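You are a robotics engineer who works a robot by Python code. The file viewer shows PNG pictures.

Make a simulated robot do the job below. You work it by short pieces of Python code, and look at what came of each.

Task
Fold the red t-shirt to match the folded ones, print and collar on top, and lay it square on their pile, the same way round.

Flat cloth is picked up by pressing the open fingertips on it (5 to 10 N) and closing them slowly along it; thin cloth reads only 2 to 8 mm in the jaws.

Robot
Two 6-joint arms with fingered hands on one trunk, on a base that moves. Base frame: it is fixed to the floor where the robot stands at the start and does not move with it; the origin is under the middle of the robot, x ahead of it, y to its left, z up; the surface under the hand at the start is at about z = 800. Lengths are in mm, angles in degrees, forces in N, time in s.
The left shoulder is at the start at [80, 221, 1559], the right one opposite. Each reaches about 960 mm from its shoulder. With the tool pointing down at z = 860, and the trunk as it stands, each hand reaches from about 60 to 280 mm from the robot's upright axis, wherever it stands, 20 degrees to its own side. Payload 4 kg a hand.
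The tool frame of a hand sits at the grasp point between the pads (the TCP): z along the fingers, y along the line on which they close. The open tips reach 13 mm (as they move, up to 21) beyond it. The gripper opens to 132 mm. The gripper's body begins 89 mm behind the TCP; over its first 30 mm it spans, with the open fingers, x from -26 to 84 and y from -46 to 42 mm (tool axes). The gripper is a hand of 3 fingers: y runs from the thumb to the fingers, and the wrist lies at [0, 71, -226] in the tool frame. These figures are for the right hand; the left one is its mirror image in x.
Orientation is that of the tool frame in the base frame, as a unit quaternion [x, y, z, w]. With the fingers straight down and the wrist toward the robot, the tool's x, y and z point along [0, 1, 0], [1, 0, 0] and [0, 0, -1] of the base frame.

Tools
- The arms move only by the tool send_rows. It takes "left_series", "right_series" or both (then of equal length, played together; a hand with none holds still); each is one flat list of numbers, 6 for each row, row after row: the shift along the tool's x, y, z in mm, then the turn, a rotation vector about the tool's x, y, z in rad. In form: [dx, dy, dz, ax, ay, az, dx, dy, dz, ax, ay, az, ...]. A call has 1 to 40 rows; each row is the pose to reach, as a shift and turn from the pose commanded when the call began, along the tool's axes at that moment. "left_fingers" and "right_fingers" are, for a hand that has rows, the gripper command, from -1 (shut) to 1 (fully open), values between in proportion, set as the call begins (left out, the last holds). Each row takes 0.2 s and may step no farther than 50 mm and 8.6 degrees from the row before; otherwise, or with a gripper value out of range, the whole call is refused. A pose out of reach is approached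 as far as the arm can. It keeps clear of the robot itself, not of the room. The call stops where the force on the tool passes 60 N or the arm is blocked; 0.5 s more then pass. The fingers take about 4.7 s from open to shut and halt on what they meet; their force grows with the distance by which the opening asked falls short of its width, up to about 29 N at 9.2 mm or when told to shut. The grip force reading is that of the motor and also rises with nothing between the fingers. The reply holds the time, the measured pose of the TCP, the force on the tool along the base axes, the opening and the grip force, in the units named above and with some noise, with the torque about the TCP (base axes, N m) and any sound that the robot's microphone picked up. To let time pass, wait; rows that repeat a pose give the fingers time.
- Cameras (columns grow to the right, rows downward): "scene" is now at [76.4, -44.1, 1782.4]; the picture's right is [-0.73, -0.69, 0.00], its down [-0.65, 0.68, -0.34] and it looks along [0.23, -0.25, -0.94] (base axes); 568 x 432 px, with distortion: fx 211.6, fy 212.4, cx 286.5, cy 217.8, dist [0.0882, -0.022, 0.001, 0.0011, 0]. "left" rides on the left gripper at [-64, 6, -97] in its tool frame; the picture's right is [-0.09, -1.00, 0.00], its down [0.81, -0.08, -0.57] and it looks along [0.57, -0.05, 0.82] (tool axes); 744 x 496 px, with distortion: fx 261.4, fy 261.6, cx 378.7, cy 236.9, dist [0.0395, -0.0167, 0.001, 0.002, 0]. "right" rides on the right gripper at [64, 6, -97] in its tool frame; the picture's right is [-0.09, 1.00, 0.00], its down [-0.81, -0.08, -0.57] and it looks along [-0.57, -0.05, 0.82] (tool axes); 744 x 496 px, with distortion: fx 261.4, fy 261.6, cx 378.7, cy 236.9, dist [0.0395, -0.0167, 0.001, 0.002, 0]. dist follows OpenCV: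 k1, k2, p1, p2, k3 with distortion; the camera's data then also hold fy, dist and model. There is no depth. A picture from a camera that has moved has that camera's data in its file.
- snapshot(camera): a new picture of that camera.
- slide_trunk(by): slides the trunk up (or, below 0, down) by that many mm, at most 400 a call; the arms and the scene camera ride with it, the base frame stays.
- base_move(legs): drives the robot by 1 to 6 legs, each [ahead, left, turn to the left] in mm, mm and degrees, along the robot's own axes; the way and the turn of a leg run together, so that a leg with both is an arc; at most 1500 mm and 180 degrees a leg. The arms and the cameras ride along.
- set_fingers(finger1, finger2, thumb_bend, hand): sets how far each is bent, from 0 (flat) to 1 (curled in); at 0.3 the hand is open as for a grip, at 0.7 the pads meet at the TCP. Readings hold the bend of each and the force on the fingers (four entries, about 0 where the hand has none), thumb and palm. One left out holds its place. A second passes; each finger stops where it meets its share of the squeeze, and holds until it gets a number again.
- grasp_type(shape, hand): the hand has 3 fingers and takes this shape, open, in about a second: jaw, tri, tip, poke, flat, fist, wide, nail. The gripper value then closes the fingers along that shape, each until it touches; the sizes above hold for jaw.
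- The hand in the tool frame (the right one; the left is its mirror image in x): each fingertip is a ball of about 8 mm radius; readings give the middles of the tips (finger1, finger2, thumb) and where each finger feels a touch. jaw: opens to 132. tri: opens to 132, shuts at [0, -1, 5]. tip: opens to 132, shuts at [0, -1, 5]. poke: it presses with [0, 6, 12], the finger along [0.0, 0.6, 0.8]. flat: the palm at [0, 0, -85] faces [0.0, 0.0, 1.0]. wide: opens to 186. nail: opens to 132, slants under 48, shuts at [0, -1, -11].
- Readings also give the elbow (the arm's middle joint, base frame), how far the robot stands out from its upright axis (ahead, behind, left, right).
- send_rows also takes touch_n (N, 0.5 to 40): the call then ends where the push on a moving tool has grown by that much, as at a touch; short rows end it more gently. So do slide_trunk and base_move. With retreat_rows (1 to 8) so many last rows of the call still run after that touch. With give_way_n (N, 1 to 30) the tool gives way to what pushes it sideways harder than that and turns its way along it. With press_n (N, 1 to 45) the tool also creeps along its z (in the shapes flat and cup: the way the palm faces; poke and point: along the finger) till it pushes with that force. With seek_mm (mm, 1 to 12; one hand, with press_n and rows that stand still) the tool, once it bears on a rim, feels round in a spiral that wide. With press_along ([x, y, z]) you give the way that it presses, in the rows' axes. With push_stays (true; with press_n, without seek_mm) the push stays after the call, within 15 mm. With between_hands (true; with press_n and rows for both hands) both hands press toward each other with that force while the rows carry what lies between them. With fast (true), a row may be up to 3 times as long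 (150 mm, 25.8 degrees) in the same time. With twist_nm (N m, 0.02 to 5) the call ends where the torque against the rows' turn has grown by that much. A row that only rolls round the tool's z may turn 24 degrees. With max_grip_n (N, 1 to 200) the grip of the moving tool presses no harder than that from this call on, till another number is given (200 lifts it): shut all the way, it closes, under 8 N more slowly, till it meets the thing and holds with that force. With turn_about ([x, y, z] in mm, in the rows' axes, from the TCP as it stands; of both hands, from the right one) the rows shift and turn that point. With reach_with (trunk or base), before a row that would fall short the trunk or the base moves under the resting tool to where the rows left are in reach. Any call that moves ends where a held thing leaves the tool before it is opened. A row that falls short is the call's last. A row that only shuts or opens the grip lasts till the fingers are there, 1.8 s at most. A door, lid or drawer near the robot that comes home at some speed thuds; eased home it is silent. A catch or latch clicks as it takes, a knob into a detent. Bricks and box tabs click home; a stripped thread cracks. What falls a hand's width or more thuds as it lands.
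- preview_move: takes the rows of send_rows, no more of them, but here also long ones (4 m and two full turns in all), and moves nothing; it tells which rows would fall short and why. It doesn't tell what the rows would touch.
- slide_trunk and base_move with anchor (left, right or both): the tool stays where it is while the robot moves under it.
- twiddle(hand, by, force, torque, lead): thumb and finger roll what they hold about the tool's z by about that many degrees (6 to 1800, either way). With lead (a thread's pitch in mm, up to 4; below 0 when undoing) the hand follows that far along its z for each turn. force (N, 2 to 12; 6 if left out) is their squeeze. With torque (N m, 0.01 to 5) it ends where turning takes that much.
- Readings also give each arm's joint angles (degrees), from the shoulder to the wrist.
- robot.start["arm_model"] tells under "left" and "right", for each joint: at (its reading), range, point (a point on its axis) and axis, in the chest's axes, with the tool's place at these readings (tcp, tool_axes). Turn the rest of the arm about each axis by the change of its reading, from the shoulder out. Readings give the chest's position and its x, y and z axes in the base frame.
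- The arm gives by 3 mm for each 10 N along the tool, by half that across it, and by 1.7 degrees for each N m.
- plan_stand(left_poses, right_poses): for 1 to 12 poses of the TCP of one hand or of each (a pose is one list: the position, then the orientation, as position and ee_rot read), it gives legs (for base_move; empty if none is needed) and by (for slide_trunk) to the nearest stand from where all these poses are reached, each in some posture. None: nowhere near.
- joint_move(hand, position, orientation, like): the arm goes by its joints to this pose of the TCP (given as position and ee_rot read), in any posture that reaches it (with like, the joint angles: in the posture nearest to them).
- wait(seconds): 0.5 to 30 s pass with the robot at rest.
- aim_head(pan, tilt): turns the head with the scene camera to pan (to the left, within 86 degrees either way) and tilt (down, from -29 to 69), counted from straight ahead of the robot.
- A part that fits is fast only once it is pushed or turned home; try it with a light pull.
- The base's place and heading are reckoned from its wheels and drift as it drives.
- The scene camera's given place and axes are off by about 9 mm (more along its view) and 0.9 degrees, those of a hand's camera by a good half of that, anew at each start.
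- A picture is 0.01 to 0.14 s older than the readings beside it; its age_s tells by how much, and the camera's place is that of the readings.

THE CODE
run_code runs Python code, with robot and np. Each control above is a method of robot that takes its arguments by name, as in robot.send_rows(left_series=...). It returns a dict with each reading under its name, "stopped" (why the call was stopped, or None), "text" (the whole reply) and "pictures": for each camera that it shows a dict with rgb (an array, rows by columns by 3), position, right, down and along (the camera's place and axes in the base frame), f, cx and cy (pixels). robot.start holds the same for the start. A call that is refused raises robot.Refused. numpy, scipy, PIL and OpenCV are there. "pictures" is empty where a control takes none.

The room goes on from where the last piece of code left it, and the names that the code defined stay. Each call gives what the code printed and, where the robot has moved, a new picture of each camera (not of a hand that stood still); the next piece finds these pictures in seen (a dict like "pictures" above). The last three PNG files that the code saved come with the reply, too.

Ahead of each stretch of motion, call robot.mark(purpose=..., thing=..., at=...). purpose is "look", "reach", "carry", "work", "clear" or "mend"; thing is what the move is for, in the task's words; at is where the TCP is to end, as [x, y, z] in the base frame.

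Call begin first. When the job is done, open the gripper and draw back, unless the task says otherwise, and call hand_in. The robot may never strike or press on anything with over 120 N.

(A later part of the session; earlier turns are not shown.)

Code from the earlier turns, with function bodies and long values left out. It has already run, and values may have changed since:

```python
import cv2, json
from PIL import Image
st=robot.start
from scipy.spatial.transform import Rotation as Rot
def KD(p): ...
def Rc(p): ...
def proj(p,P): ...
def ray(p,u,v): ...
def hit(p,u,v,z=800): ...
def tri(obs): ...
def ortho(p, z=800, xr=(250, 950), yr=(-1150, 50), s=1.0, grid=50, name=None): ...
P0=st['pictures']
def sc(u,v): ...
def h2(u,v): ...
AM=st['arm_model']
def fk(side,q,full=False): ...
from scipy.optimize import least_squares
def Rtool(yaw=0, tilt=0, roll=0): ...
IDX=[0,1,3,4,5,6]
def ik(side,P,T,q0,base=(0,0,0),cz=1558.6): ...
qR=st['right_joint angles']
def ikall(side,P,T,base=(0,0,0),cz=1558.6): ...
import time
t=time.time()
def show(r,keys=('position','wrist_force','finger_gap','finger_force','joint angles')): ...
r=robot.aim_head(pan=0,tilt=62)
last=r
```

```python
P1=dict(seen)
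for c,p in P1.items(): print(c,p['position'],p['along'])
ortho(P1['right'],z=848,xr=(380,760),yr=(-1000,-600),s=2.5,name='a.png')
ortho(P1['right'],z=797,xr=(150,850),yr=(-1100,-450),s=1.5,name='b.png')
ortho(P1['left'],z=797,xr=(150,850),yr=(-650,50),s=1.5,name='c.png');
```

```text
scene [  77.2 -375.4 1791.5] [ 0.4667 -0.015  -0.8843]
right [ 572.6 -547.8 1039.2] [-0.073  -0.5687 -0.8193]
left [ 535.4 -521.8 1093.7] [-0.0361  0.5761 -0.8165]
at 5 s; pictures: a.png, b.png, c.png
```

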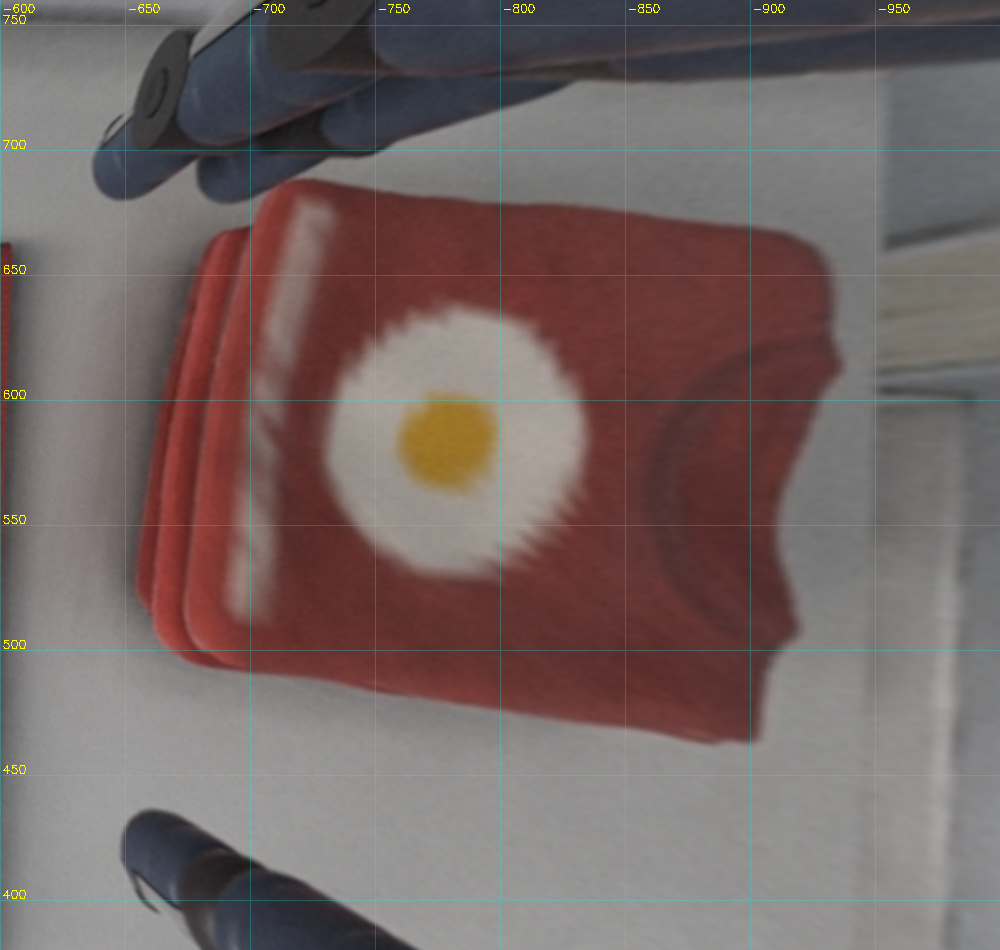

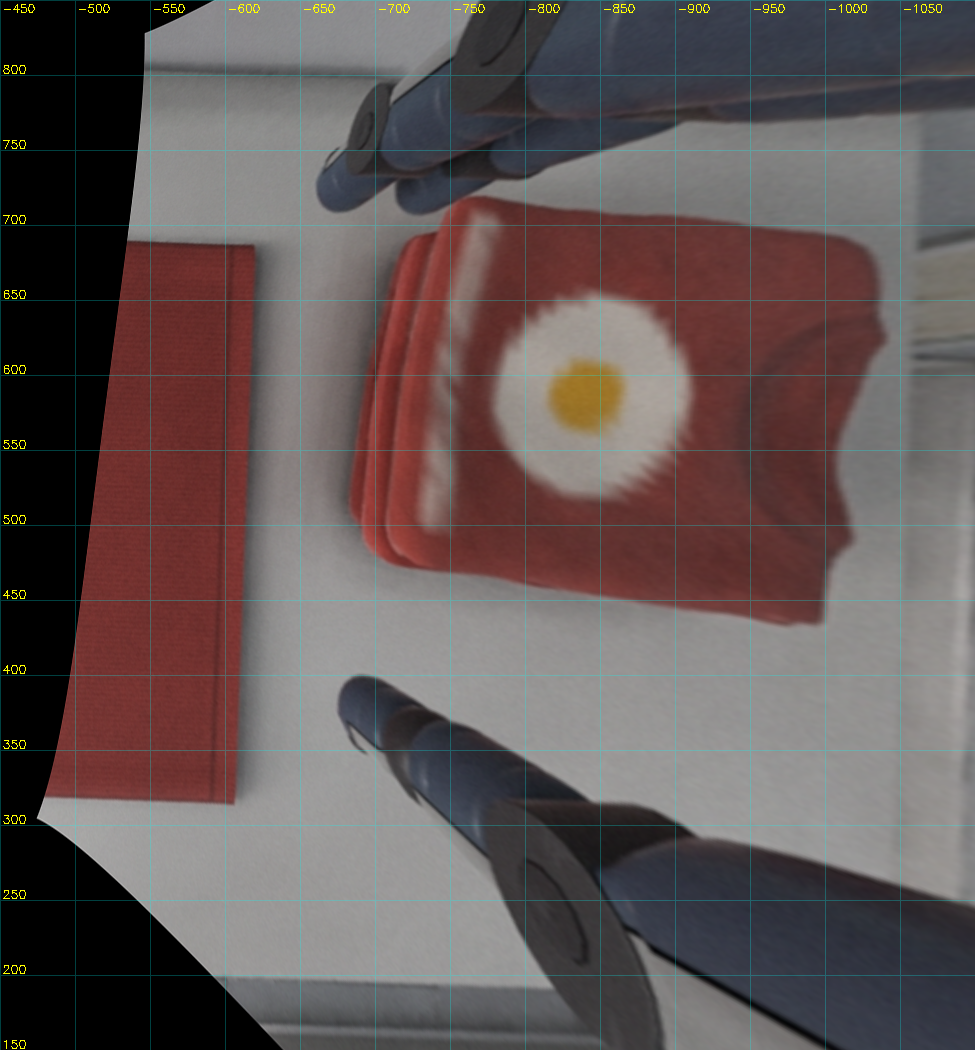

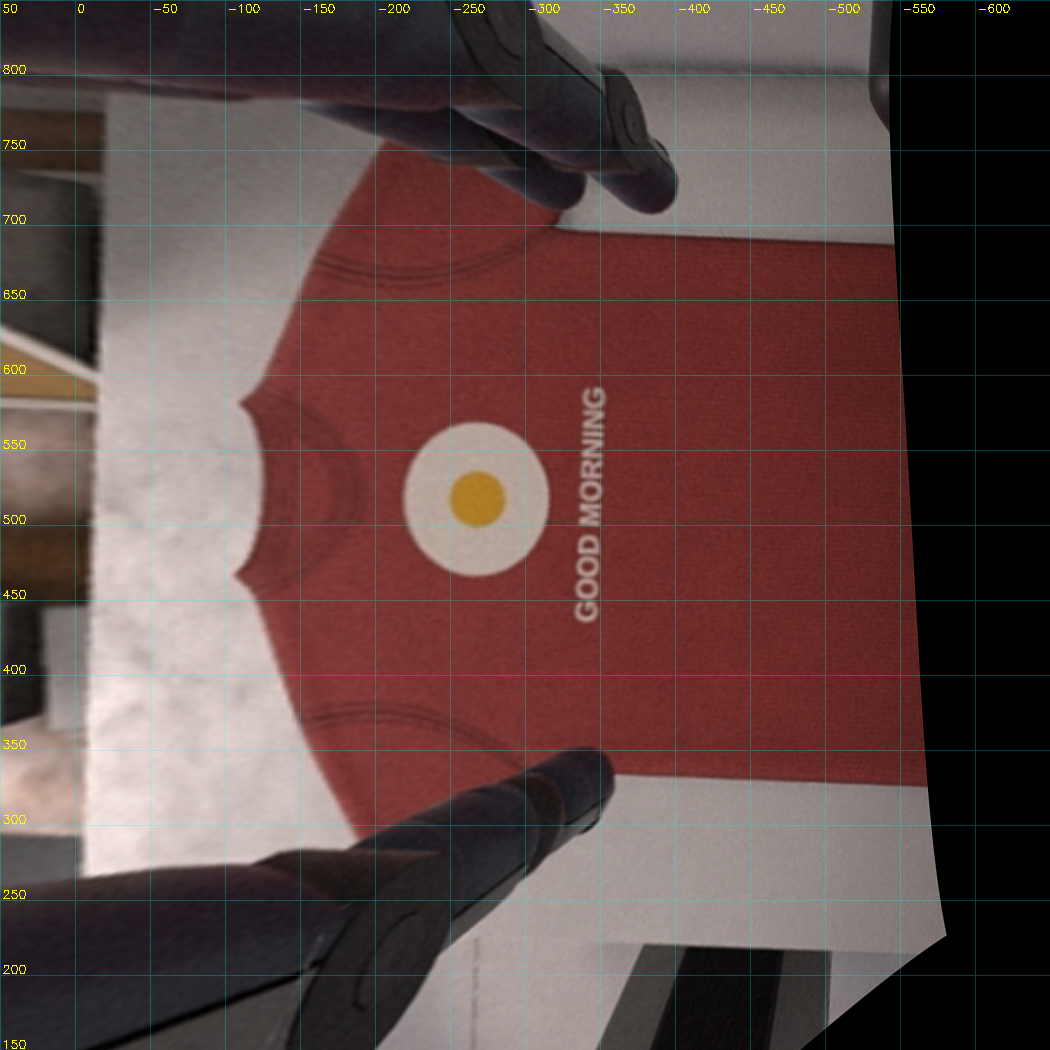

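```python
from scipy.interpolate import CubicSpline, PchipInterpolator
def pose(r,s): return np.array(r[s+'_position'],float),Rot.from_quat(r[s+'_ee_rot']).as_matrix()
def rows_from(ref,poses):
    p0,R0=ref;out=[]
    for p,R in poses:
        out+=list(R0.T@(np.array(p)-p0))+list(Rot.from_matrix(R0.T@R).as_rotvec())
    return [float(x) for x in out]
def ease(n,a=0.25):
    t=np.arange(0,401)/400; v=np.minimum(1,np.minimum(t,1-t)/a+0.08); s=np.cumsum(v); s=(s-s[0])/(s[-1]-s[0])
    return np.interp(np.arange(1,n+1)/n,t,s)
def path(keys,n,ts=None,a=0.25):
    # keys: rows of x,y,z,yaw,tilt,roll
    K=np.array(keys,float)
    if K.shape[1]<6: K=np.c_[K,np.zeros((len(K),6-K.shape[1]))]
    if ts is None:
        d=np.r_[0,np.cumsum(np.linalg.norm(np.diff(K[:,:3],axis=0),axis=1)+1e-3)];ts=d/d[-1]
    f=PchipInterpolator(ts,K,axis=0)
    return f(ease(n,a))
def toposes(A): return [(k[:3],Rtool(*k[3:6])) for k in A]
def steps(ref,ps):
    L=[ref]+ps
    return (round(max(np.linalg.norm(L[i+1][0]-L[i][0]) for i in range(len(ps))),1),
            round(max(np.degrees(Rot.from_matrix(L[i][1].T@L[i+1][1]).magnitude()) for i in range(len(ps))),1))
def simq(side,ps,q0,base,cz,every=3):
    q=q0;out=[]
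    for i,(p,R) in enumerate(ps):
        q,e=ik(side,p,R,q,base,cz)
        if i%every==0 or i==len(ps)-1 or e>2: print('  ',side,i,np.round(p),np.round(q[IDX]),'ERR %.0f'%e if e>2 else '')
    return q
th=np.radians(2.25);O=np.array([524,-108.]);av=np.array([-np.sin(th),-np.cos(th)]);bv=np.array([np.cos(th),-np.sin(th)])
gL=O+47*av+97*bv;gR=O+482*av+97*bv;print(gL,gR)
r=last;pl=pose(r,'left');pr=pose(r,'right')
AL=path([[*pl[0],-2],[*gL,990,165]],24);AR=path([[*pr[0],-2],[575,-605,950,-84],[*gR,990,-167]],24,ts=[0,.5,1])
base=r['robot x, y, heading']
ql=simq('left',toposes(AL),r['left_joint angles'],base,1558.6);qr=simq('right',toposes(AR),r['right_joint angles'],base,1558.6)
print(steps(pl,toposes(AL)),steps(pr,toposes(AR)))
print(robot.preview_move(left_series=rows_from(pl,toposes(AL)),right_series=rows_from(pr,toposes(AR)))['text'])
for s,g,yw,q in(('left',gL,165,ql),('right',gR,-167,qr)):
    K=path([[*g,815,yw],[g[0]+20,g[1],1000,yw],[g[0]+120,g[1],1185,yw],[g[0]-50,g[1],1000,yw],[g[0]-245,g[1],820,yw]],20)
    simq(s,toposes(K),q,base,1428)
```

```text
[ 619.08000517 -158.77196683] [ 602.00198532 -593.4365976 ]
   left 0 [ 532. -456.  998.] [ -28.   45.   35.   20. -115.   32.] 
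   left 3 [ 539. -432.  997.] [ -24.   40.   44.   26. -115.   43.] 
   left 6 [ 552. -388.  996.] [ -18.   33.   56.   35. -110.   63.] 
   left 9 [ 566. -340.  995.] [ -11.   27.   65.   40. -100.   82.] 
   left 12 [ 580. -292.  994.] [ -6.  22.  73.  39. -89. 100.] 
   left 15 [ 594. -245.  992.] [ -2.  19.  78.  35. -76. 118.] 
   left 18 [ 608. -198.  991.] [  2.  17.  81.  25. -65. 140.] 
   left 21 [ 617. -166.  990.] [  3.  16.  81.  15. -60. 157.] 
   left 23 [ 619. -159.  990.] [  3.  17.  80.  12. -59. 161.] 
   right 0 [ 564. -611.  942.] [   0.   39.   36.    1. -115.    1.] 
   right 3 [ 565. -611.  943.] [   2.   38.   37.    9. -115.   14.] 
   right 6 [ 567. -609.  944.] [   4.   35.   43.   23. -111.   37.] 
   right 9 [ 572. -607.  947.] [   6.   30.   52.   34. -103.   61.] 
   right 12 [ 577. -604.  952.] [  7.  25.  62.  40. -91.  83.] 
   right 15 [ 584. -601.  962.] [  6.  20.  71.  38. -77. 107.] 
   right 18 [ 593. -597.  976.] [  3.  17.  78.  27. -65. 135.] 
   right 21 [ 600. -594.  987.] [  1.  16.  81.  15. -59. 157.] 
   right 23 [ 602. -593.  990.] [ -0.  16.  81.  11. -59. 163.] 
(np.float64(16.5), np.float64(8.8)) (np.float64(6.2), np.float64(8.8))
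every row is in reach
left fingertips at the last pose, as now bent (base frame): [[549.0, -127.0, 986.0], [543.0, -150.0, 986.0], [690.0, -177.0, 988.0]]
right fingertips at the last pose, as now bent (base frame): [[530.0, -621.0, 986.0], [525.0, -598.0, 986.0], [673.0, -576.0, 988.0]]
   left 0 [ 619. -159.  826.] [  3.  17.  75.  13. -53. 159.] 
   left 3 [ 627. -159.  929.] [  3.  19.  88.  11. -69. 163.] 
   left 6 [ 689. -159. 1109.] [  3.  38.  89.  10. -88. 167.] 
   left 9 [ 722. -159. 1165.] [  3.  47.  82.  10. -90. 168.] 
   left 12 [ 581. -159. 1012.] [  3.  17. 107.  10. -85. 166.] 
   left 15 [ 457. -159.  893.] [  4.  -8. 115.  12. -69. 163.] 
   left 18 [ 382. -159.  827.] [  5. -20. 115.  13. -57. 159.] 
   left 19 [ 374. -159.  820.] [  5. -21. 114.  14. -55. 158.] 
   right 0 [ 602. -593.  826.] [ -0.  16.  75.  12. -53. 161.] 
   right 3 [ 610. -593.  929.] [ -0.  19.  89.  10. -69. 165.] 
   right 6 [ 672. -593. 1109.] [ -0.  38.  90.   9. -88. 168.] 
   right 9 [ 704. -593. 1165.] [ -0.  47.  83.   9. -91. 169.] 
   right 12 [ 564. -593. 1012.] [  0.  16. 107.  10. -85. 168.] 
   right 15 [ 440. -593.  893.] [  1.  -8. 115.  11. -69. 164.] 
   right 18 [ 365. -593.  827.] [  2. -21. 115.  13. -56. 160.] 
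   right 19 [ 357. -593.  820.] [  2. -22. 115.  13. -55. 159.]
at 5 s; pictures: scene
```

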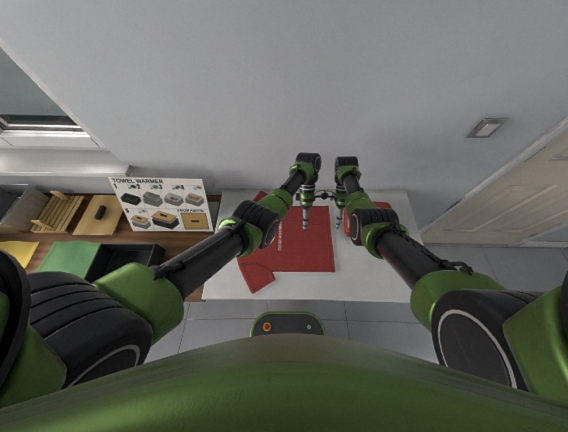

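```python
def gv(gap): return float(np.clip(gap/66-1,-1,1))
AL=path([[*pl[0],-2],[*gL,990,165]],26);AR=path([[*pr[0],-2],[575,-605,950,-84],[*gR,990,-167]],26,ts=[0,.5,1])
robot.mark(purpose="reach",thing="red t-shirt",at=[*map(float,gR),860])
r=robot.send_rows(left_series=rows_from(pl,toposes(AL)),right_series=rows_from(pr,toposes(AR)),left_fingers=gv(50),right_fingers=gv(50));show(r)
P2=r['pictures']
r=robot.slide_trunk(by=-130);show(r)
print(r['left_fingertips'],r['right_fingertips'],r['left_ee_rot'],r['right_ee_rot'])
last=r
```

```text
t 11.0 stopped None base [-26.8, -369.2, -1.9] chest [-25.0, -370.3, 1558.6]
  left {'position': [617.8, -157.5, 991.8], 'wrist_force': [0.0, 0.3, -1.1], 'finger_gap': 48.6, 'finger_force': 0.0, 'joint angles': [3.5, 16.9, 0.0, 80.8, 12.7, -59.6, 160.5]}
  right {'position': [600.4, -592.5, 991.8], 'wrist_force': [-0.1, -0.2, 0.3], 'finger_gap': 49.3, 'finger_force': 0.3, 'joint angles': [0.0, 16.2, 0.0, 81.8, 11.4, -59.3, 162.5]}
t 13.2 stopped None base [-26.8, -369.2, -1.9] chest [-25.4, -370.3, 1428.4]
  left {'position': [617.3, -157.7, 862.3], 'wrist_force': [-0.3, 0.7, -0.4], 'finger_gap': 48.6, 'finger_force': 0.0, 'joint angles': [3.5, 16.9, 0.0, 80.9, 12.7, -59.7, 160.6]}
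  right {'position': [599.6, -592.7, 862.4], 'wrist_force': [-0.2, 0.1, 0.5], 'finger_gap': 49.3, 'finger_force': 0.1, 'joint angles': [0.1, 16.1, 0.0, 82.0, 11.4, -59.5, 162.5]}
[[-11.7, 31.9, 5.7], [11.9, 32.7, 6.4], [-0.5, -34.2, 3.5]] [[12.2, 33.0, 4.9], [-11.6, 33.0, 5.1], [-0.5, -33.8, 3.7]] [-0.607, 0.795, 0.0, -0.003] [0.784, -0.62, -0.001, -0.002]
at 13 s; pictures: scene, right, left
```

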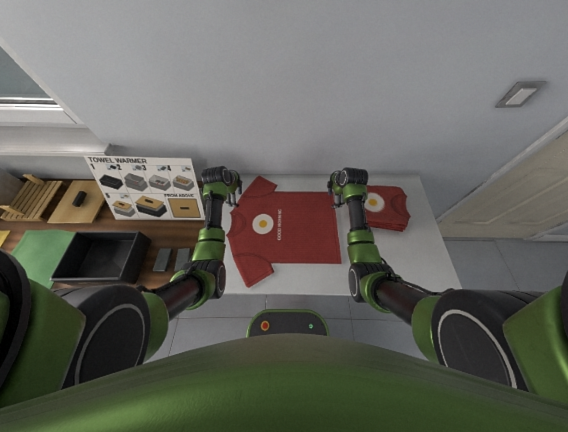

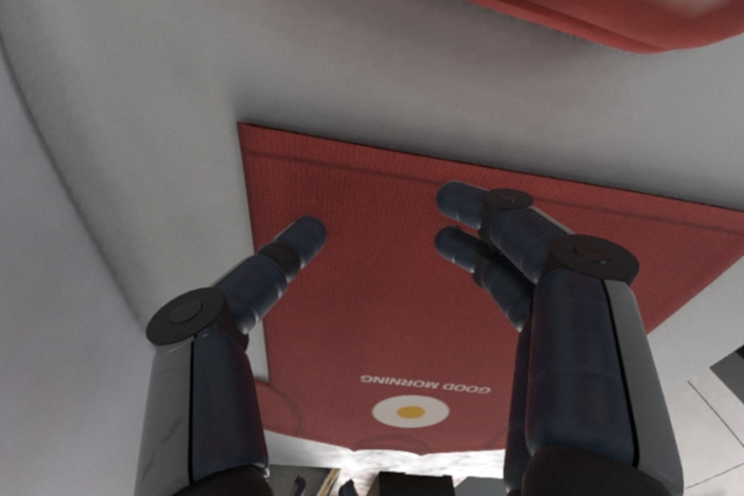

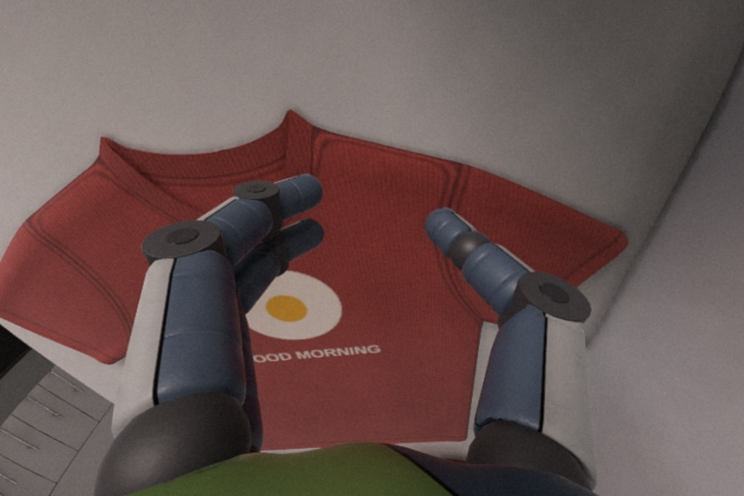

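```python
P3=dict(seen)
def tipsW(r,s):
    p,R=pose(r,s);return np.array(r[s+'_fingertips'])@R.T+p
def omark(o,pts,xr,yr,s,rad=8,col=(0,255,0)):
    for q in pts: cv2.circle(o,(int((yr[1]-q[1])*s),int((xr[1]-q[0])*s)),int(rad*s),col,1)
    return o
xr=(400,820);yr=(-370,-70);o1=omark(ortho(P3['left'],z=800,xr=xr,yr=yr,s=2.2),tipsW(r,'left'),xr,yr,2.2)
yr=(-720,-420);o2=omark(ortho(P3['right'],z=800,xr=xr,yr=yr,s=2.2),tipsW(r,'right'),xr,yr,2.2)
Image.fromarray(np.hstack([o1,o2])).save('a.png')
ortho(P3['scene'],z=800,xr=(180,850),name='b.png',s=1.2);
print(tri([(P3['left'],290,110),(P1['left'],338,326),(P0['left'],*h2(729,161))]))
print(tri([(P3['right'],237,122),(P1['right'],521,131),(P0['right'],*h2(897,751))]))
print(tri([(P3['right'],237,122),(P1['right'],521,131)]))
```

```text
(array([ 580.28179743, -110.85229784,  800.2934101 ]), [array([ 8.2, -2.3]), array([1.9, 1.4]), array([ 1. , -2.1])])
(array([ 681.66981239, -615.0150998 ,  807.30742567]), [array([-2.3, -2.3]), array([-1. , -1.8]), array([-0.1,  0.5])])
(array([ 679.59819646, -615.15823523,  811.78884853]), [array([-2.1, -0.1]), array([-1.3,  0. ])])
at 13 s; pictures: a.png, b.png
```

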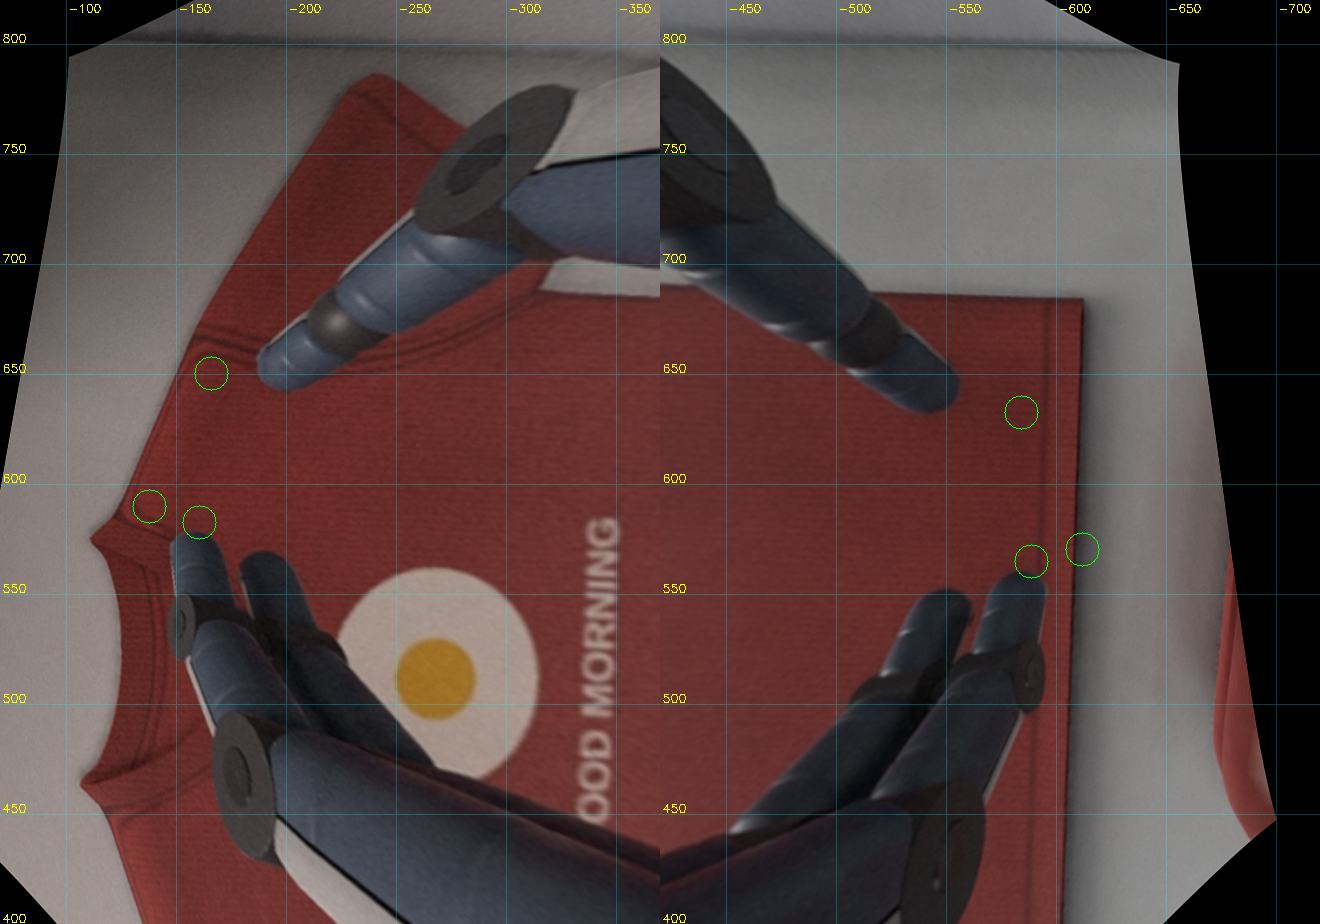

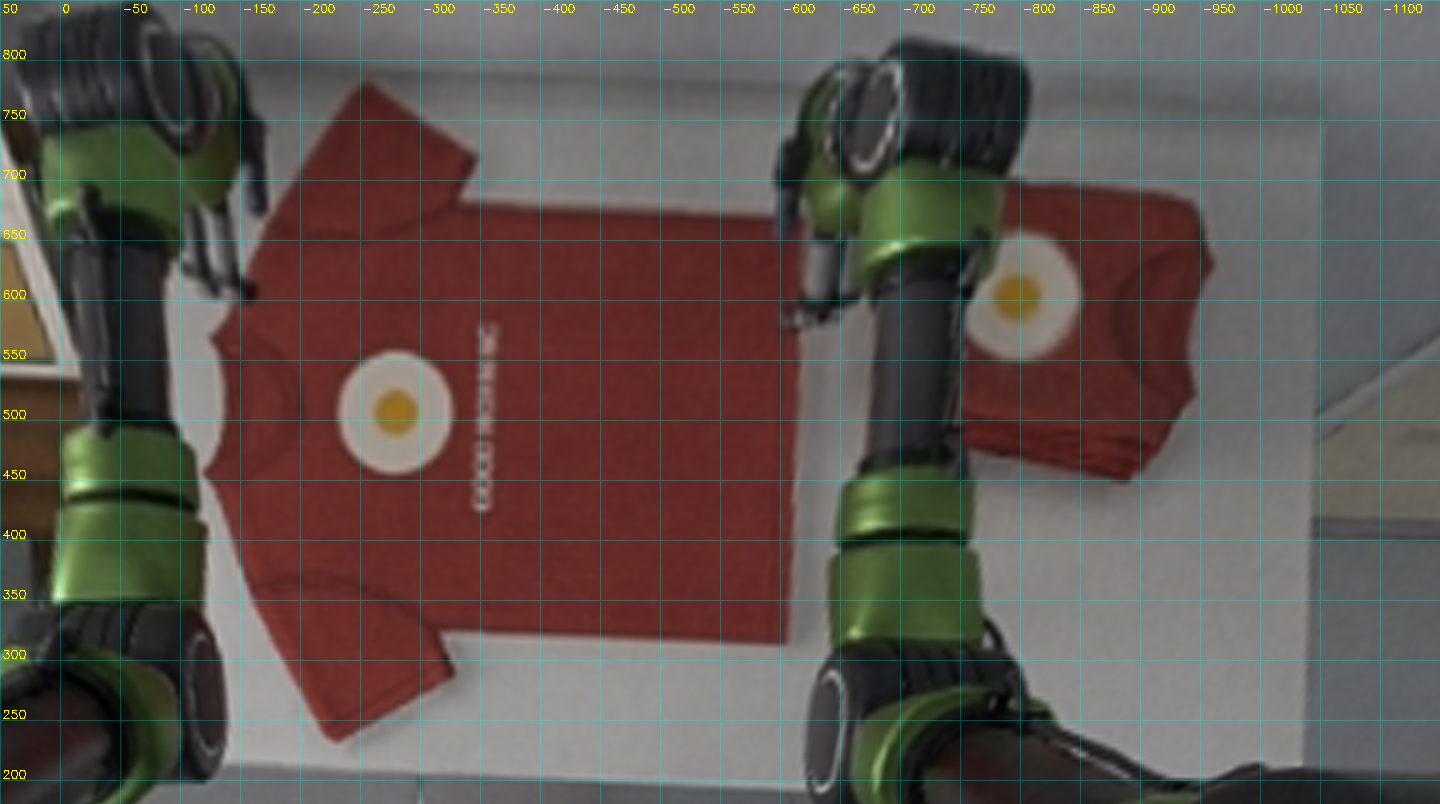

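```python
pl=pose(r,'left');pr=pose(r,'right')
AL=path([[*pl[0],165],[617,-158.5,828,165]],4);AR=path([[*pr[0],-167],[599.5,-584,828,-167]],4)
robot.mark(purpose="reach",thing="red t-shirt",at=[599.5,-584,815])
r=robot.send_rows(left_series=rows_from(pl,toposes(AL)),right_series=rows_from(pr,toposes(AR)));show(r)
Z=[0,0,0,0,0,0.]
r=robot.send_rows(left_series=Z*8,right_series=Z*8,press_n=7);show(r);print(r['text'])
last=r
```

```text
t 14.4 stopped None base [-26.8, -369.2, -1.9] chest [-25.3, -370.3, 1428.4]
  left {'position': [617.3, -158.0, 828.0], 'wrist_force': [-0.1, 0.9, -0.4], 'finger_gap': 48.6, 'finger_force': 0.1, 'joint angles': [3.1, 16.7, 0.0, 75.4, 12.5, -53.5, 159.9]}
  right {'position': [600.1, -584.4, 827.4], 'wrist_force': [0.1, 0.0, 0.9], 'finger_gap': 49.7, 'finger_force': 0.0, 'joint angles': [-1.2, 16.3, 0.0, 76.0, 10.3, -53.4, 163.3]}
t 16.4 stopped None base [-26.8, -369.2, -1.9] chest [-27.1, -370.3, 1428.4]
  left {'position': [617.4, -158.5, 815.8], 'wrist_force': [-0.6, 0.8, 6.0], 'finger_gap': 50.0, 'finger_force': 0.0, 'joint angles': [3.1, 17.3, 0.0, 72.5, 12.8, -51.5, 159.4]}
  right {'position': [599.9, -584.3, 816.0], 'wrist_force': [-1.2, 0.3, 4.4], 'finger_gap': 50.0, 'finger_force': 0.1, 'joint angles': [-1.2, 16.7, 0.0, 73.4, 10.6, -51.3, 162.8]}
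clock: 16.4
left_position: [617.4, -158.5, 815.8]
left_ee_rot: [-0.611, 0.792, 0.002, 0.002]
left_wrist_force: [-0.6, 0.8, 6.0]
left_mean force: [-0.62, 0.7, 3.55]
left_ft_torque: [-0.17, 0.18, -0.02]
left_finger_gap: 50.0
left_finger_force: 0.0
left_shape: jaw
left_bend: [0.55, 0.55, 0.55]
left_finger forces: [0.1, 0.0, 0.0, 0.0, 0.0, 0.1]
left_fingertips: [[-11.6, 34.0, 4.8], [11.8, 33.3, 5.1], [-0.5, -34.2, 3.5]]
left_joint angles: [3.1, 17.3, 0.0, 72.5, 12.8, -51.5, 159.4]
left_elbow: [205.0, -149.0, 1082.0]
right_position: [599.9, -584.3, 816.0]
right_ee_rot: [0.781, -0.625, 0.001, 0.002]
right_wrist_force: [-1.2, 0.3, 4.4]
right_mean force: [0.0, 0.08, 1.73]
right_ft_torque: [-0.03, 0.02, 0.01]
right_finger_gap: 50.0
right_finger_force: 0.1
right_shape: jaw
right_bend: [0.55, 0.55, 0.55]
right_finger forces: [0.0, 0.0, 0.0, 0.0, 0.0, 0.1]
right_fingertips: [[12.2, 33.0, 4.9], [-11.6, 33.0, 5.1], [-0.5, -33.8, 3.7]]
right_joint angles: [-1.2, 16.7, 0.0, 73.4, 10.6, -51.3, 162.8]
right_elbow: [187.0, -595.0, 1080.0]
left joints allow a turn about the tool's z of: [120.0, 0.0]
right joints allow a turn about the tool's z of: [0.0, -120.0]
trunk travel left (down, up): [-681.0, 159.0]
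robot x, y, heading: [-26.8, -369.2, -1.9]
stands out: [710.0, 290.0, 320.0, 290.0]
chest position: [-27.1, -370.3, 1428.4]
chest axes: [[0.9995, -0.032, -0.0016], [0.032, 0.9995, 0.0], [0.0016, 0.0, 1.0]]
head pan, tilt: [-0.1, 62.0]
at 16 s; pictures: scene, right, left
```

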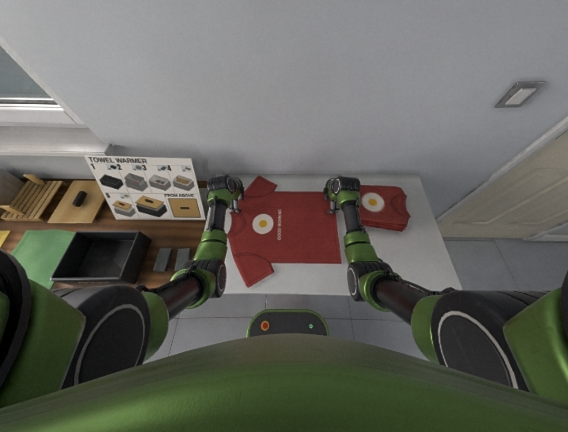

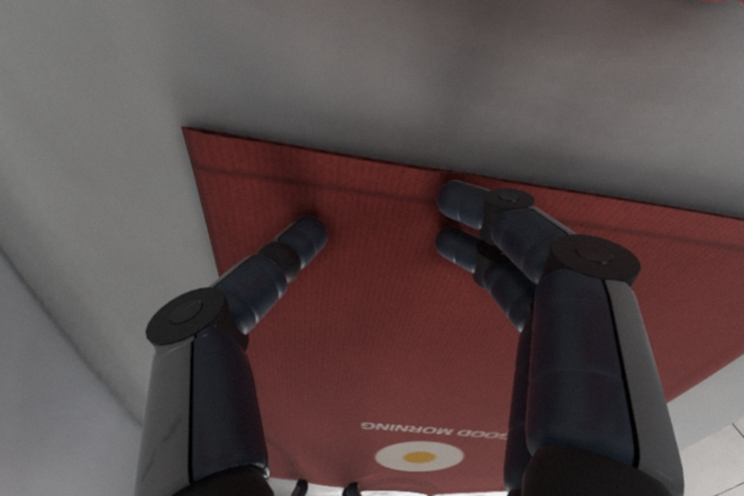

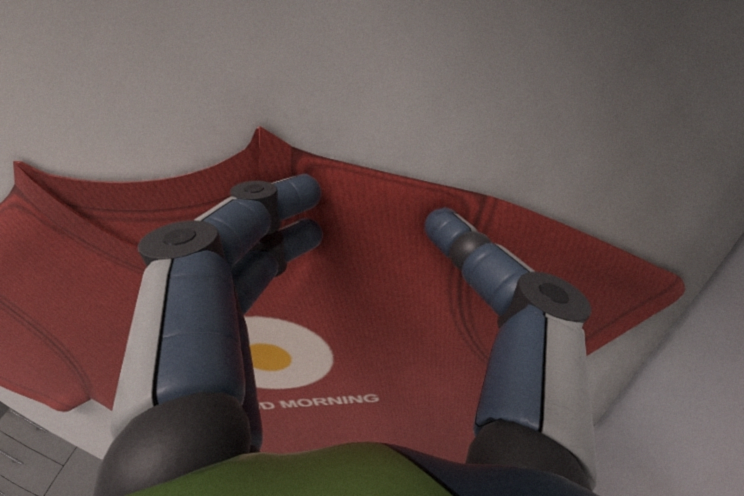

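```python
robot.mark(purpose="work",thing="red t-shirt",at=[599.9,-584.3,815])
T=[0,0,0,-0.019,0,0.]
r=robot.send_rows(left_series=T*4,right_series=T*4,press_n=8);show(r,('position','wrist_force','ft_torque','finger_gap','fingertips'))
r=robot.send_rows(left_series=Z*12,right_series=Z*12,press_n=8,left_fingers=-1,right_fingers=-1);show(r,('position','wrist_force','ft_torque','finger_gap','finger_force','fingertips','finger forces'))
last=r
```

```text
t 17.4 stopped None base [-26.8, -369.2, -1.9] chest [-27.7, -370.3, 1428.5]
  left {'position': [617.9, -158.6, 815.5], 'wrist_force': [-1.7, 0.4, 7.0], 'ft_torque': [-0.12, 0.04, -0.02], 'finger_gap': 50.0, 'fingertips': [[-11.6, 34.0, 4.8], [11.8, 33.3, 5.1], [-0.5, -34.2, 3.5]]}
  right {'position': [600.2, -584.3, 815.6], 'wrist_force': [-0.9, -0.5, 8.0], 'ft_torque': [0.07, -0.02, 0.03], 'finger_gap': 50.0, 'fingertips': [[12.2, 33.0, 4.9], [-11.6, 33.0, 5.1], [-0.5, -33.8, 3.7]]}
t 22.8 stopped None base [-26.8, -369.2, -1.9] chest [-27.9, -370.4, 1428.4]
  left {'position': [618.1, -158.8, 815.2], 'wrist_force': [-0.4, -0.1, 7.7], 'ft_torque': [-0.03, 0.04, -0.01], 'finger_gap': 1.8, 'finger_force': 28.7, 'fingertips': [[-12.9, 7.2, 5.0], [11.7, 7.9, 3.8], [0.0, -10.3, 3.9]], 'finger forces': [0.1, 0.0, 0.0, 0.0, 0.1, 0.0]}
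  right {'position': [600.3, -584.1, 815.7], 'wrist_force': [-0.7, 0.7, 7.8], 'ft_torque': [-0.03, 0.11, 0.03], 'finger_gap': 0.0, 'finger_force': 29.0, 'fingertips': [[12.0, 3.7, 4.7], [-11.7, 2.9, 6.0], [-0.1, -11.0, 3.5]], 'finger forces': [0.1, 0.1, 0.0, 0.0, 0.1, 0.0]}
at 23 s; pictures: scene, right, left
```

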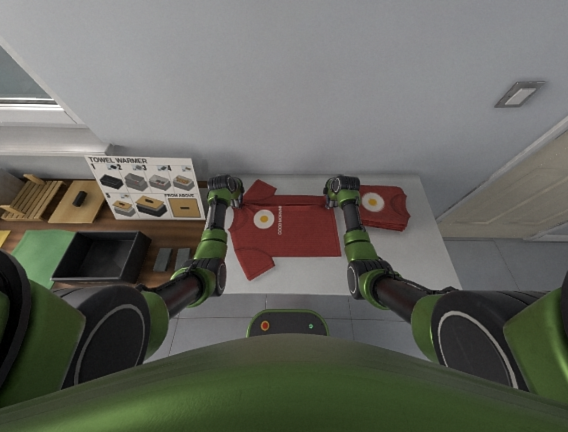

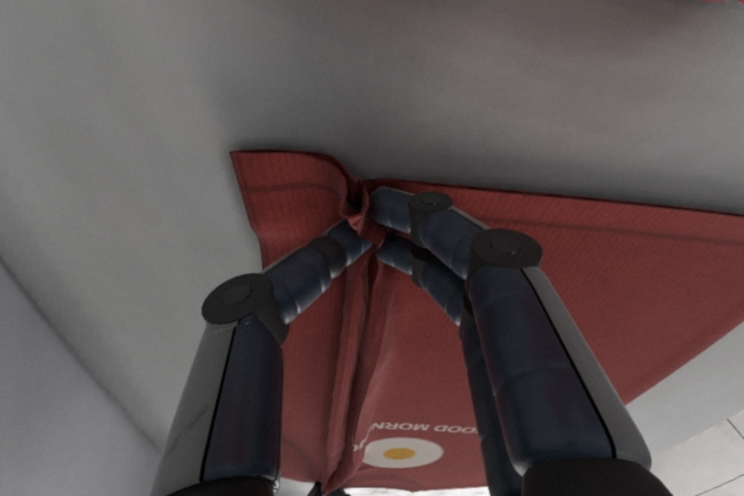

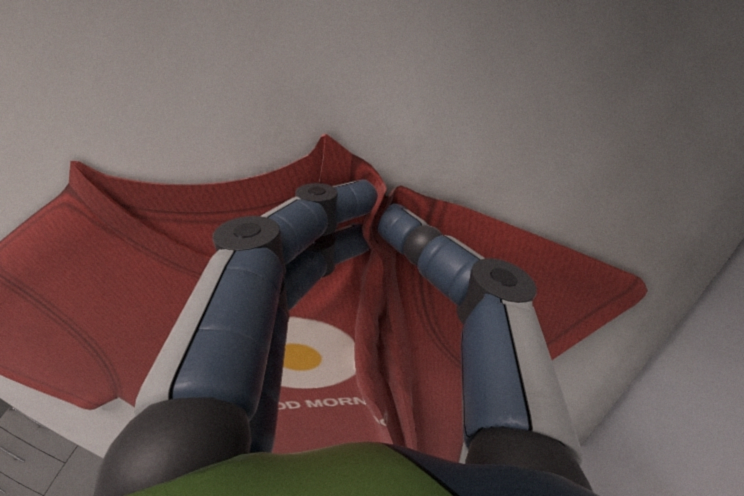

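```python
def yawof(R): return np.degrees(np.arctan2(R[1,1],R[0,1]))
def move(KL=None,KR=None,n=10,ts=None,a=0.25,ref=None,**kw):
    global last
    args={}
    for s,K in(('left',KL),('right',KR)):
        if K is None: continue
        p=pose(last,s) if ref is None else ref[s]
        y=yawof(p[1]); y+=360*round((K[0][3]-y)/360)
        # present tilt / roll
        M=Rtool(y).T@p[1]; e=Rot.from_matrix(M).as_euler('XYZ',degrees=True)
        K=[[*p[0],y,-e[0],e[1]]]+[list(k)+[0]*(6-len(k)) for k in K]
        ps=toposes(path(K,n,ts,a))
        st_=steps(p,ps); assert st_[0]<50 and st_[1]<8.6,st_
        args[s+'_series']=rows_from(p,ps)
    last=robot.send_rows(**args,**kw);show(last);return last
robot.mark(purpose="work",thing="red t-shirt",at=[615,-585,950])
r=move([[633,-158,950,165]],[[615,-585,950,-167]],n=10)
```

```text
t 25.6 stopped None base [-26.8, -369.2, -1.9] chest [-24.9, -370.3, 1428.3]
  left {'position': [633.1, -158.1, 944.8], 'wrist_force': [-0.1, -0.8, -1.7], 'finger_gap': 1.8, 'finger_force': 29.5, 'joint angles': [3.1, 21.3, 0.0, 88.6, 10.8, -71.8, 163.6]}
  right {'position': [614.9, -584.6, 945.8], 'wrist_force': [-0.1, 0.9, 0.4], 'finger_gap': 0.0, 'finger_force': 29.1, 'joint angles': [-1.2, 20.4, 0.0, 89.9, 8.8, -71.6, 166.6]}
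at 26 s; pictures: scene, right, left
```

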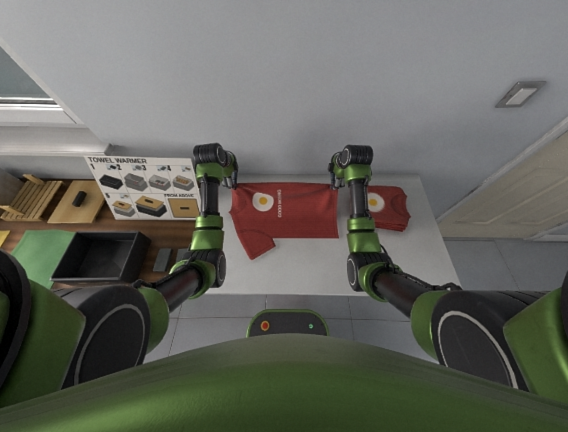

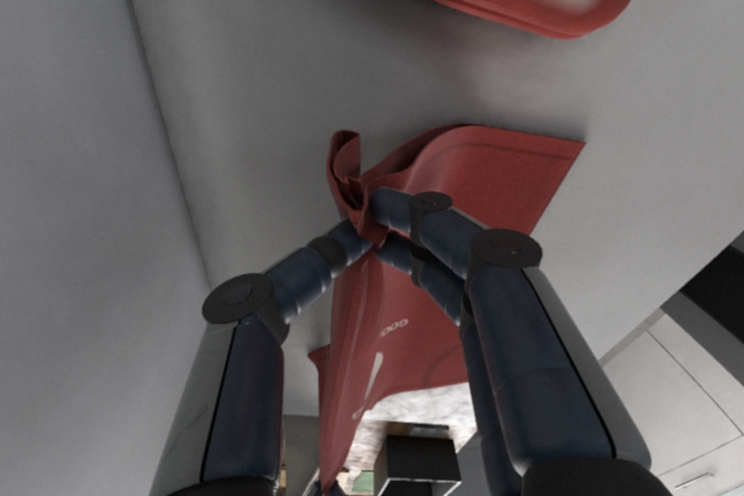

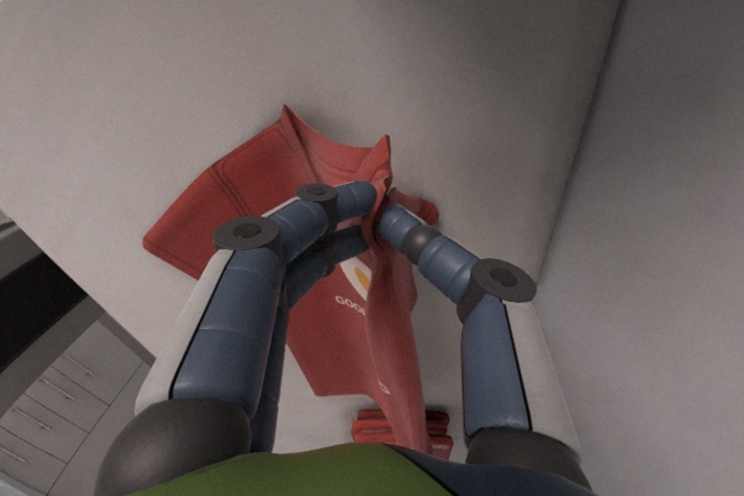

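```python
robot.mark(purpose="work",thing="red t-shirt",at=[712,-588,1190])
r=move([[690,-160,1080,165],[729,-162,1190,165]],[[672,-587,1080,-166],[712,-588.5,1190,-165]],n=14)
Image.fromarray(r['pictures']['scene']['rgb'][100:300,180:420]).resize((1200,1000),Image.BICUBIC).save('a.png') if r['pictures'] else None
```

```text
t 28.8 stopped None base [-26.8, -369.2, -1.9] chest [-23.5, -370.3, 1428.3]
  left {'position': [728.2, -160.7, 1189.7], 'wrist_force': [-1.4, 0.0, -1.6], 'finger_gap': 1.8, 'finger_force': 29.2, 'joint angles': [2.8, 50.7, 0.0, 80.7, 10.2, -92.0, 168.3]}
  right {'position': [711.6, -587.8, 1190.4], 'wrist_force': [-0.8, 0.5, -0.3], 'finger_gap': 0.0, 'finger_force': 28.8, 'joint angles': [-0.6, 50.3, 0.0, 81.6, 10.5, -92.4, 168.0]}
at 29 s; pictures: scene, right, left
```

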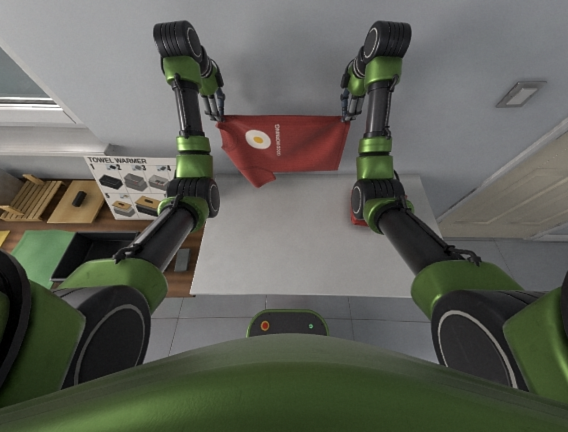

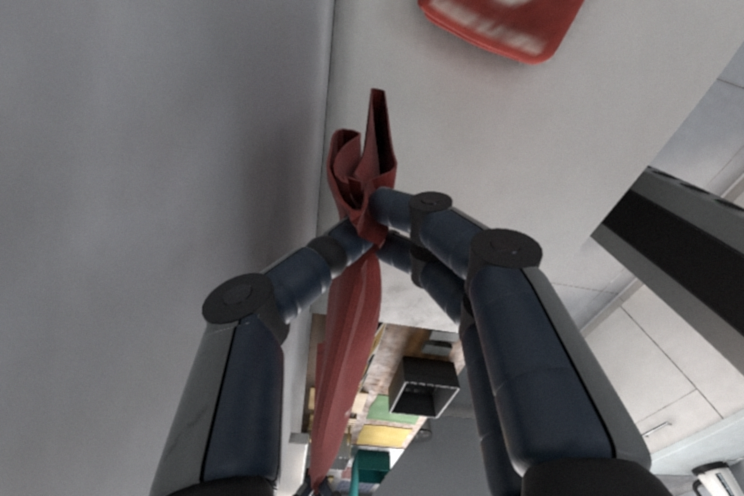

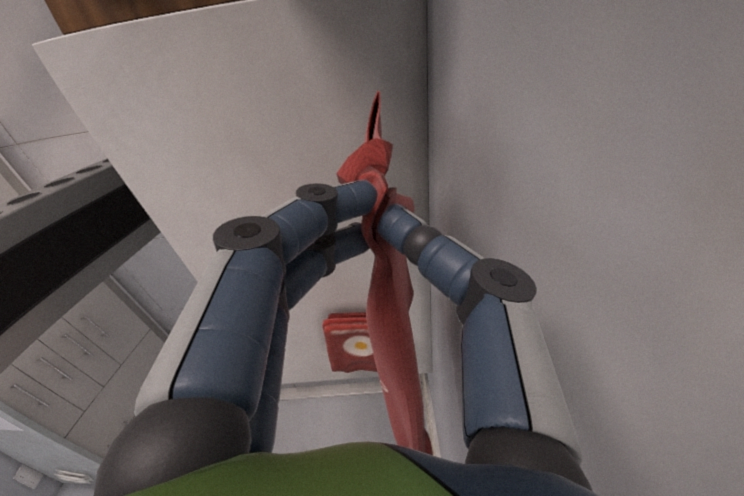

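```python
P4=dict(seen)
def crop(p,box,k,name):
    x0,y0,x1,y1=box;Image.fromarray(p['rgb'][y0:y1,x0:x1]).resize(((x1-x0)*k,(y1-y0)*k),Image.BICUBIC).save(name)
crop(P4['scene'],(190,90,390,220),6,'a.png');crop(P4['right'],(280,60,460,300),4,'b.png');crop(P4['left'],(290,70,470,310),4,'c.png')
print(tri([(P4['scene'],258,188),(P4['left'],379,92)]))
print(tri([(P4['scene'],338,171),(P4['right'],377,89)]))
```

```text
(array([ 744.01024304, -201.80990537,  719.0819164 ]), [array([-7.6,  2.8]), array([10.3, 22.4])])
(array([ 715.71965832, -619.82344499,  901.50806525]), [array([-2.2, -1. ]), array([ 5.3, -8. ])])
at 29 s; pictures: a.png, b.png, c.png
```

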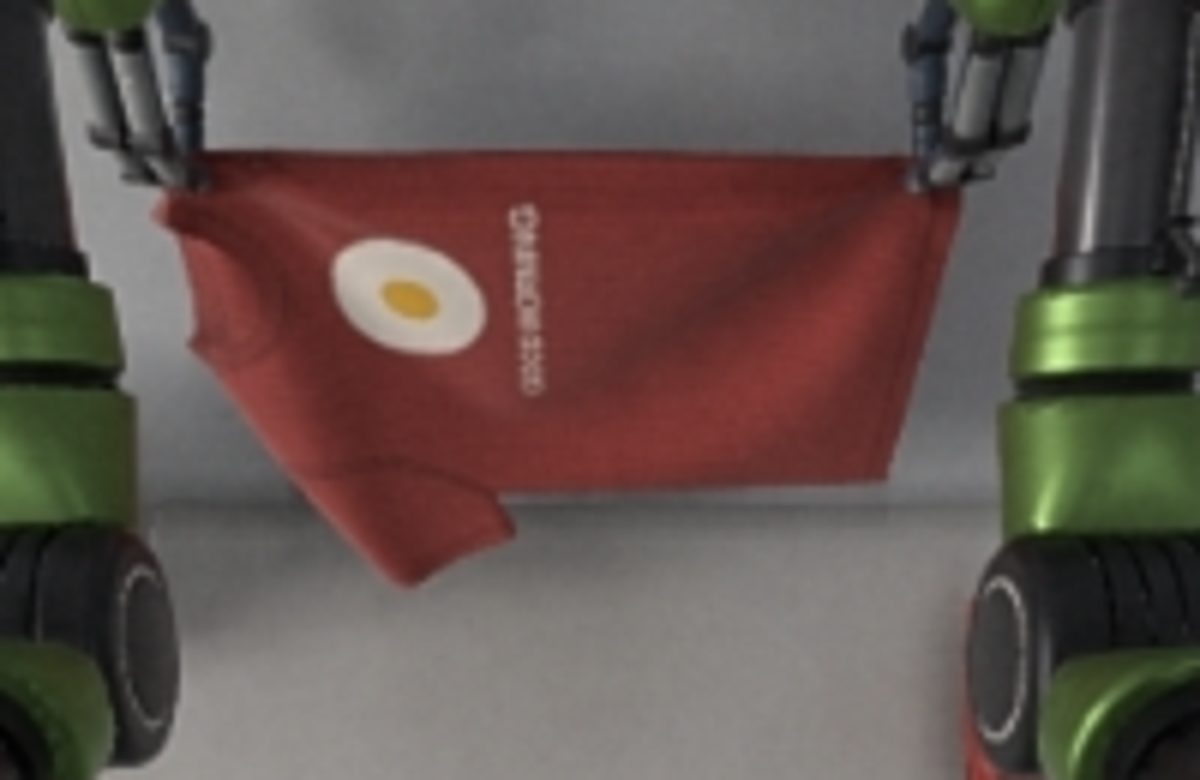

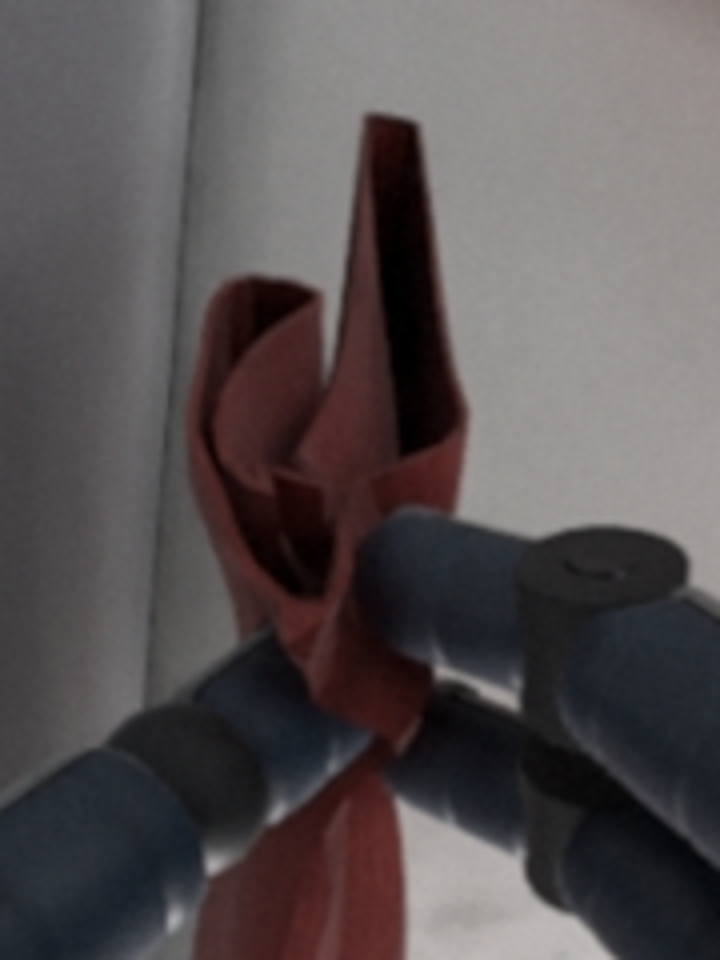

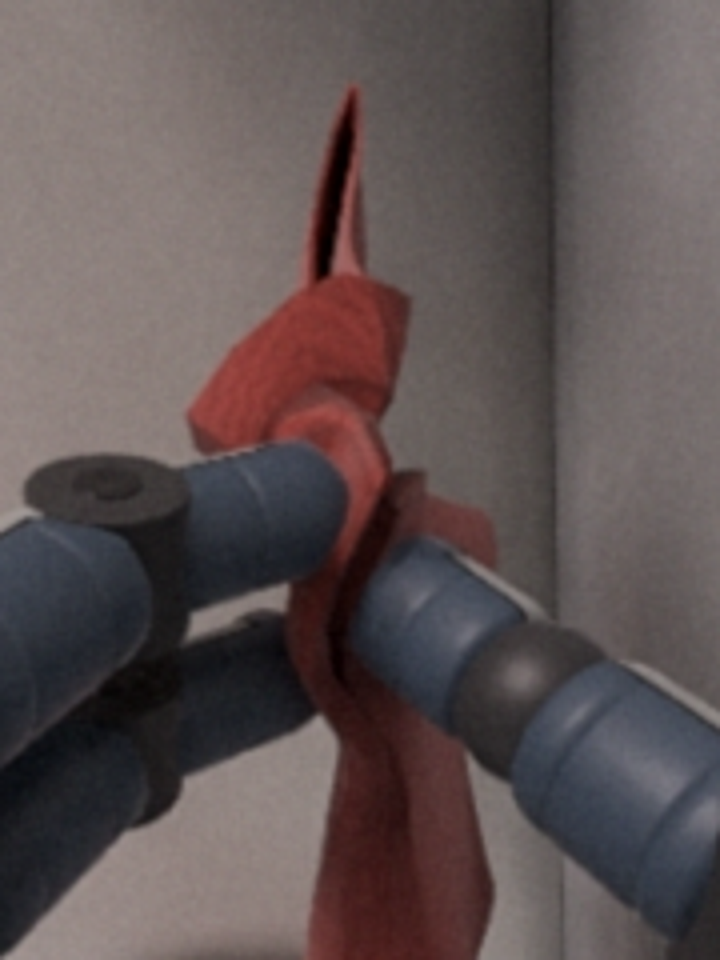

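```python
def hitx(p,u,v,x):
    d=ray(p,u,v); return p['position']+d*(x-p['position'][0])/d[0]
for n_,uv,x in(('sleeve tip',(258,187.5),725),('hem corner',(337.5,169.5),712),('armpit',(273,172),720),('ltip',(220,120),728),('rtip',(344,120),712),('top mid',(280,115),720),('yolk',(258,139.5),720)):
    print(n_,np.round(hitx(P4['scene'],*uv,x)))
print(tipsW(last,'left'),tipsW(last,'right'))
```

```text
sleeve tip [ 725. -250.  773.]
hem corner [ 712. -625.  909.]
armpit [ 720. -333.  896.]
ltip [ 728. -167. 1160.]
rtip [ 712. -592. 1161.]
top mid [ 720. -373. 1182.]
yolk [ 720. -287. 1082.]
[[ 724.54462901 -146.40515766 1184.6457201 ]
 [ 717.58380096 -170.00716453 1185.90355345]
 [ 738.16808783 -163.34217305 1185.83268226]] [[ 711.14651049 -600.33163222 1185.65315462]
 [ 705.81059836 -577.22329806 1184.40698702]
 [ 721.31793466 -584.57605177 1186.96228219]]
at 29 s; pictures: none, as the robot has not moved
```

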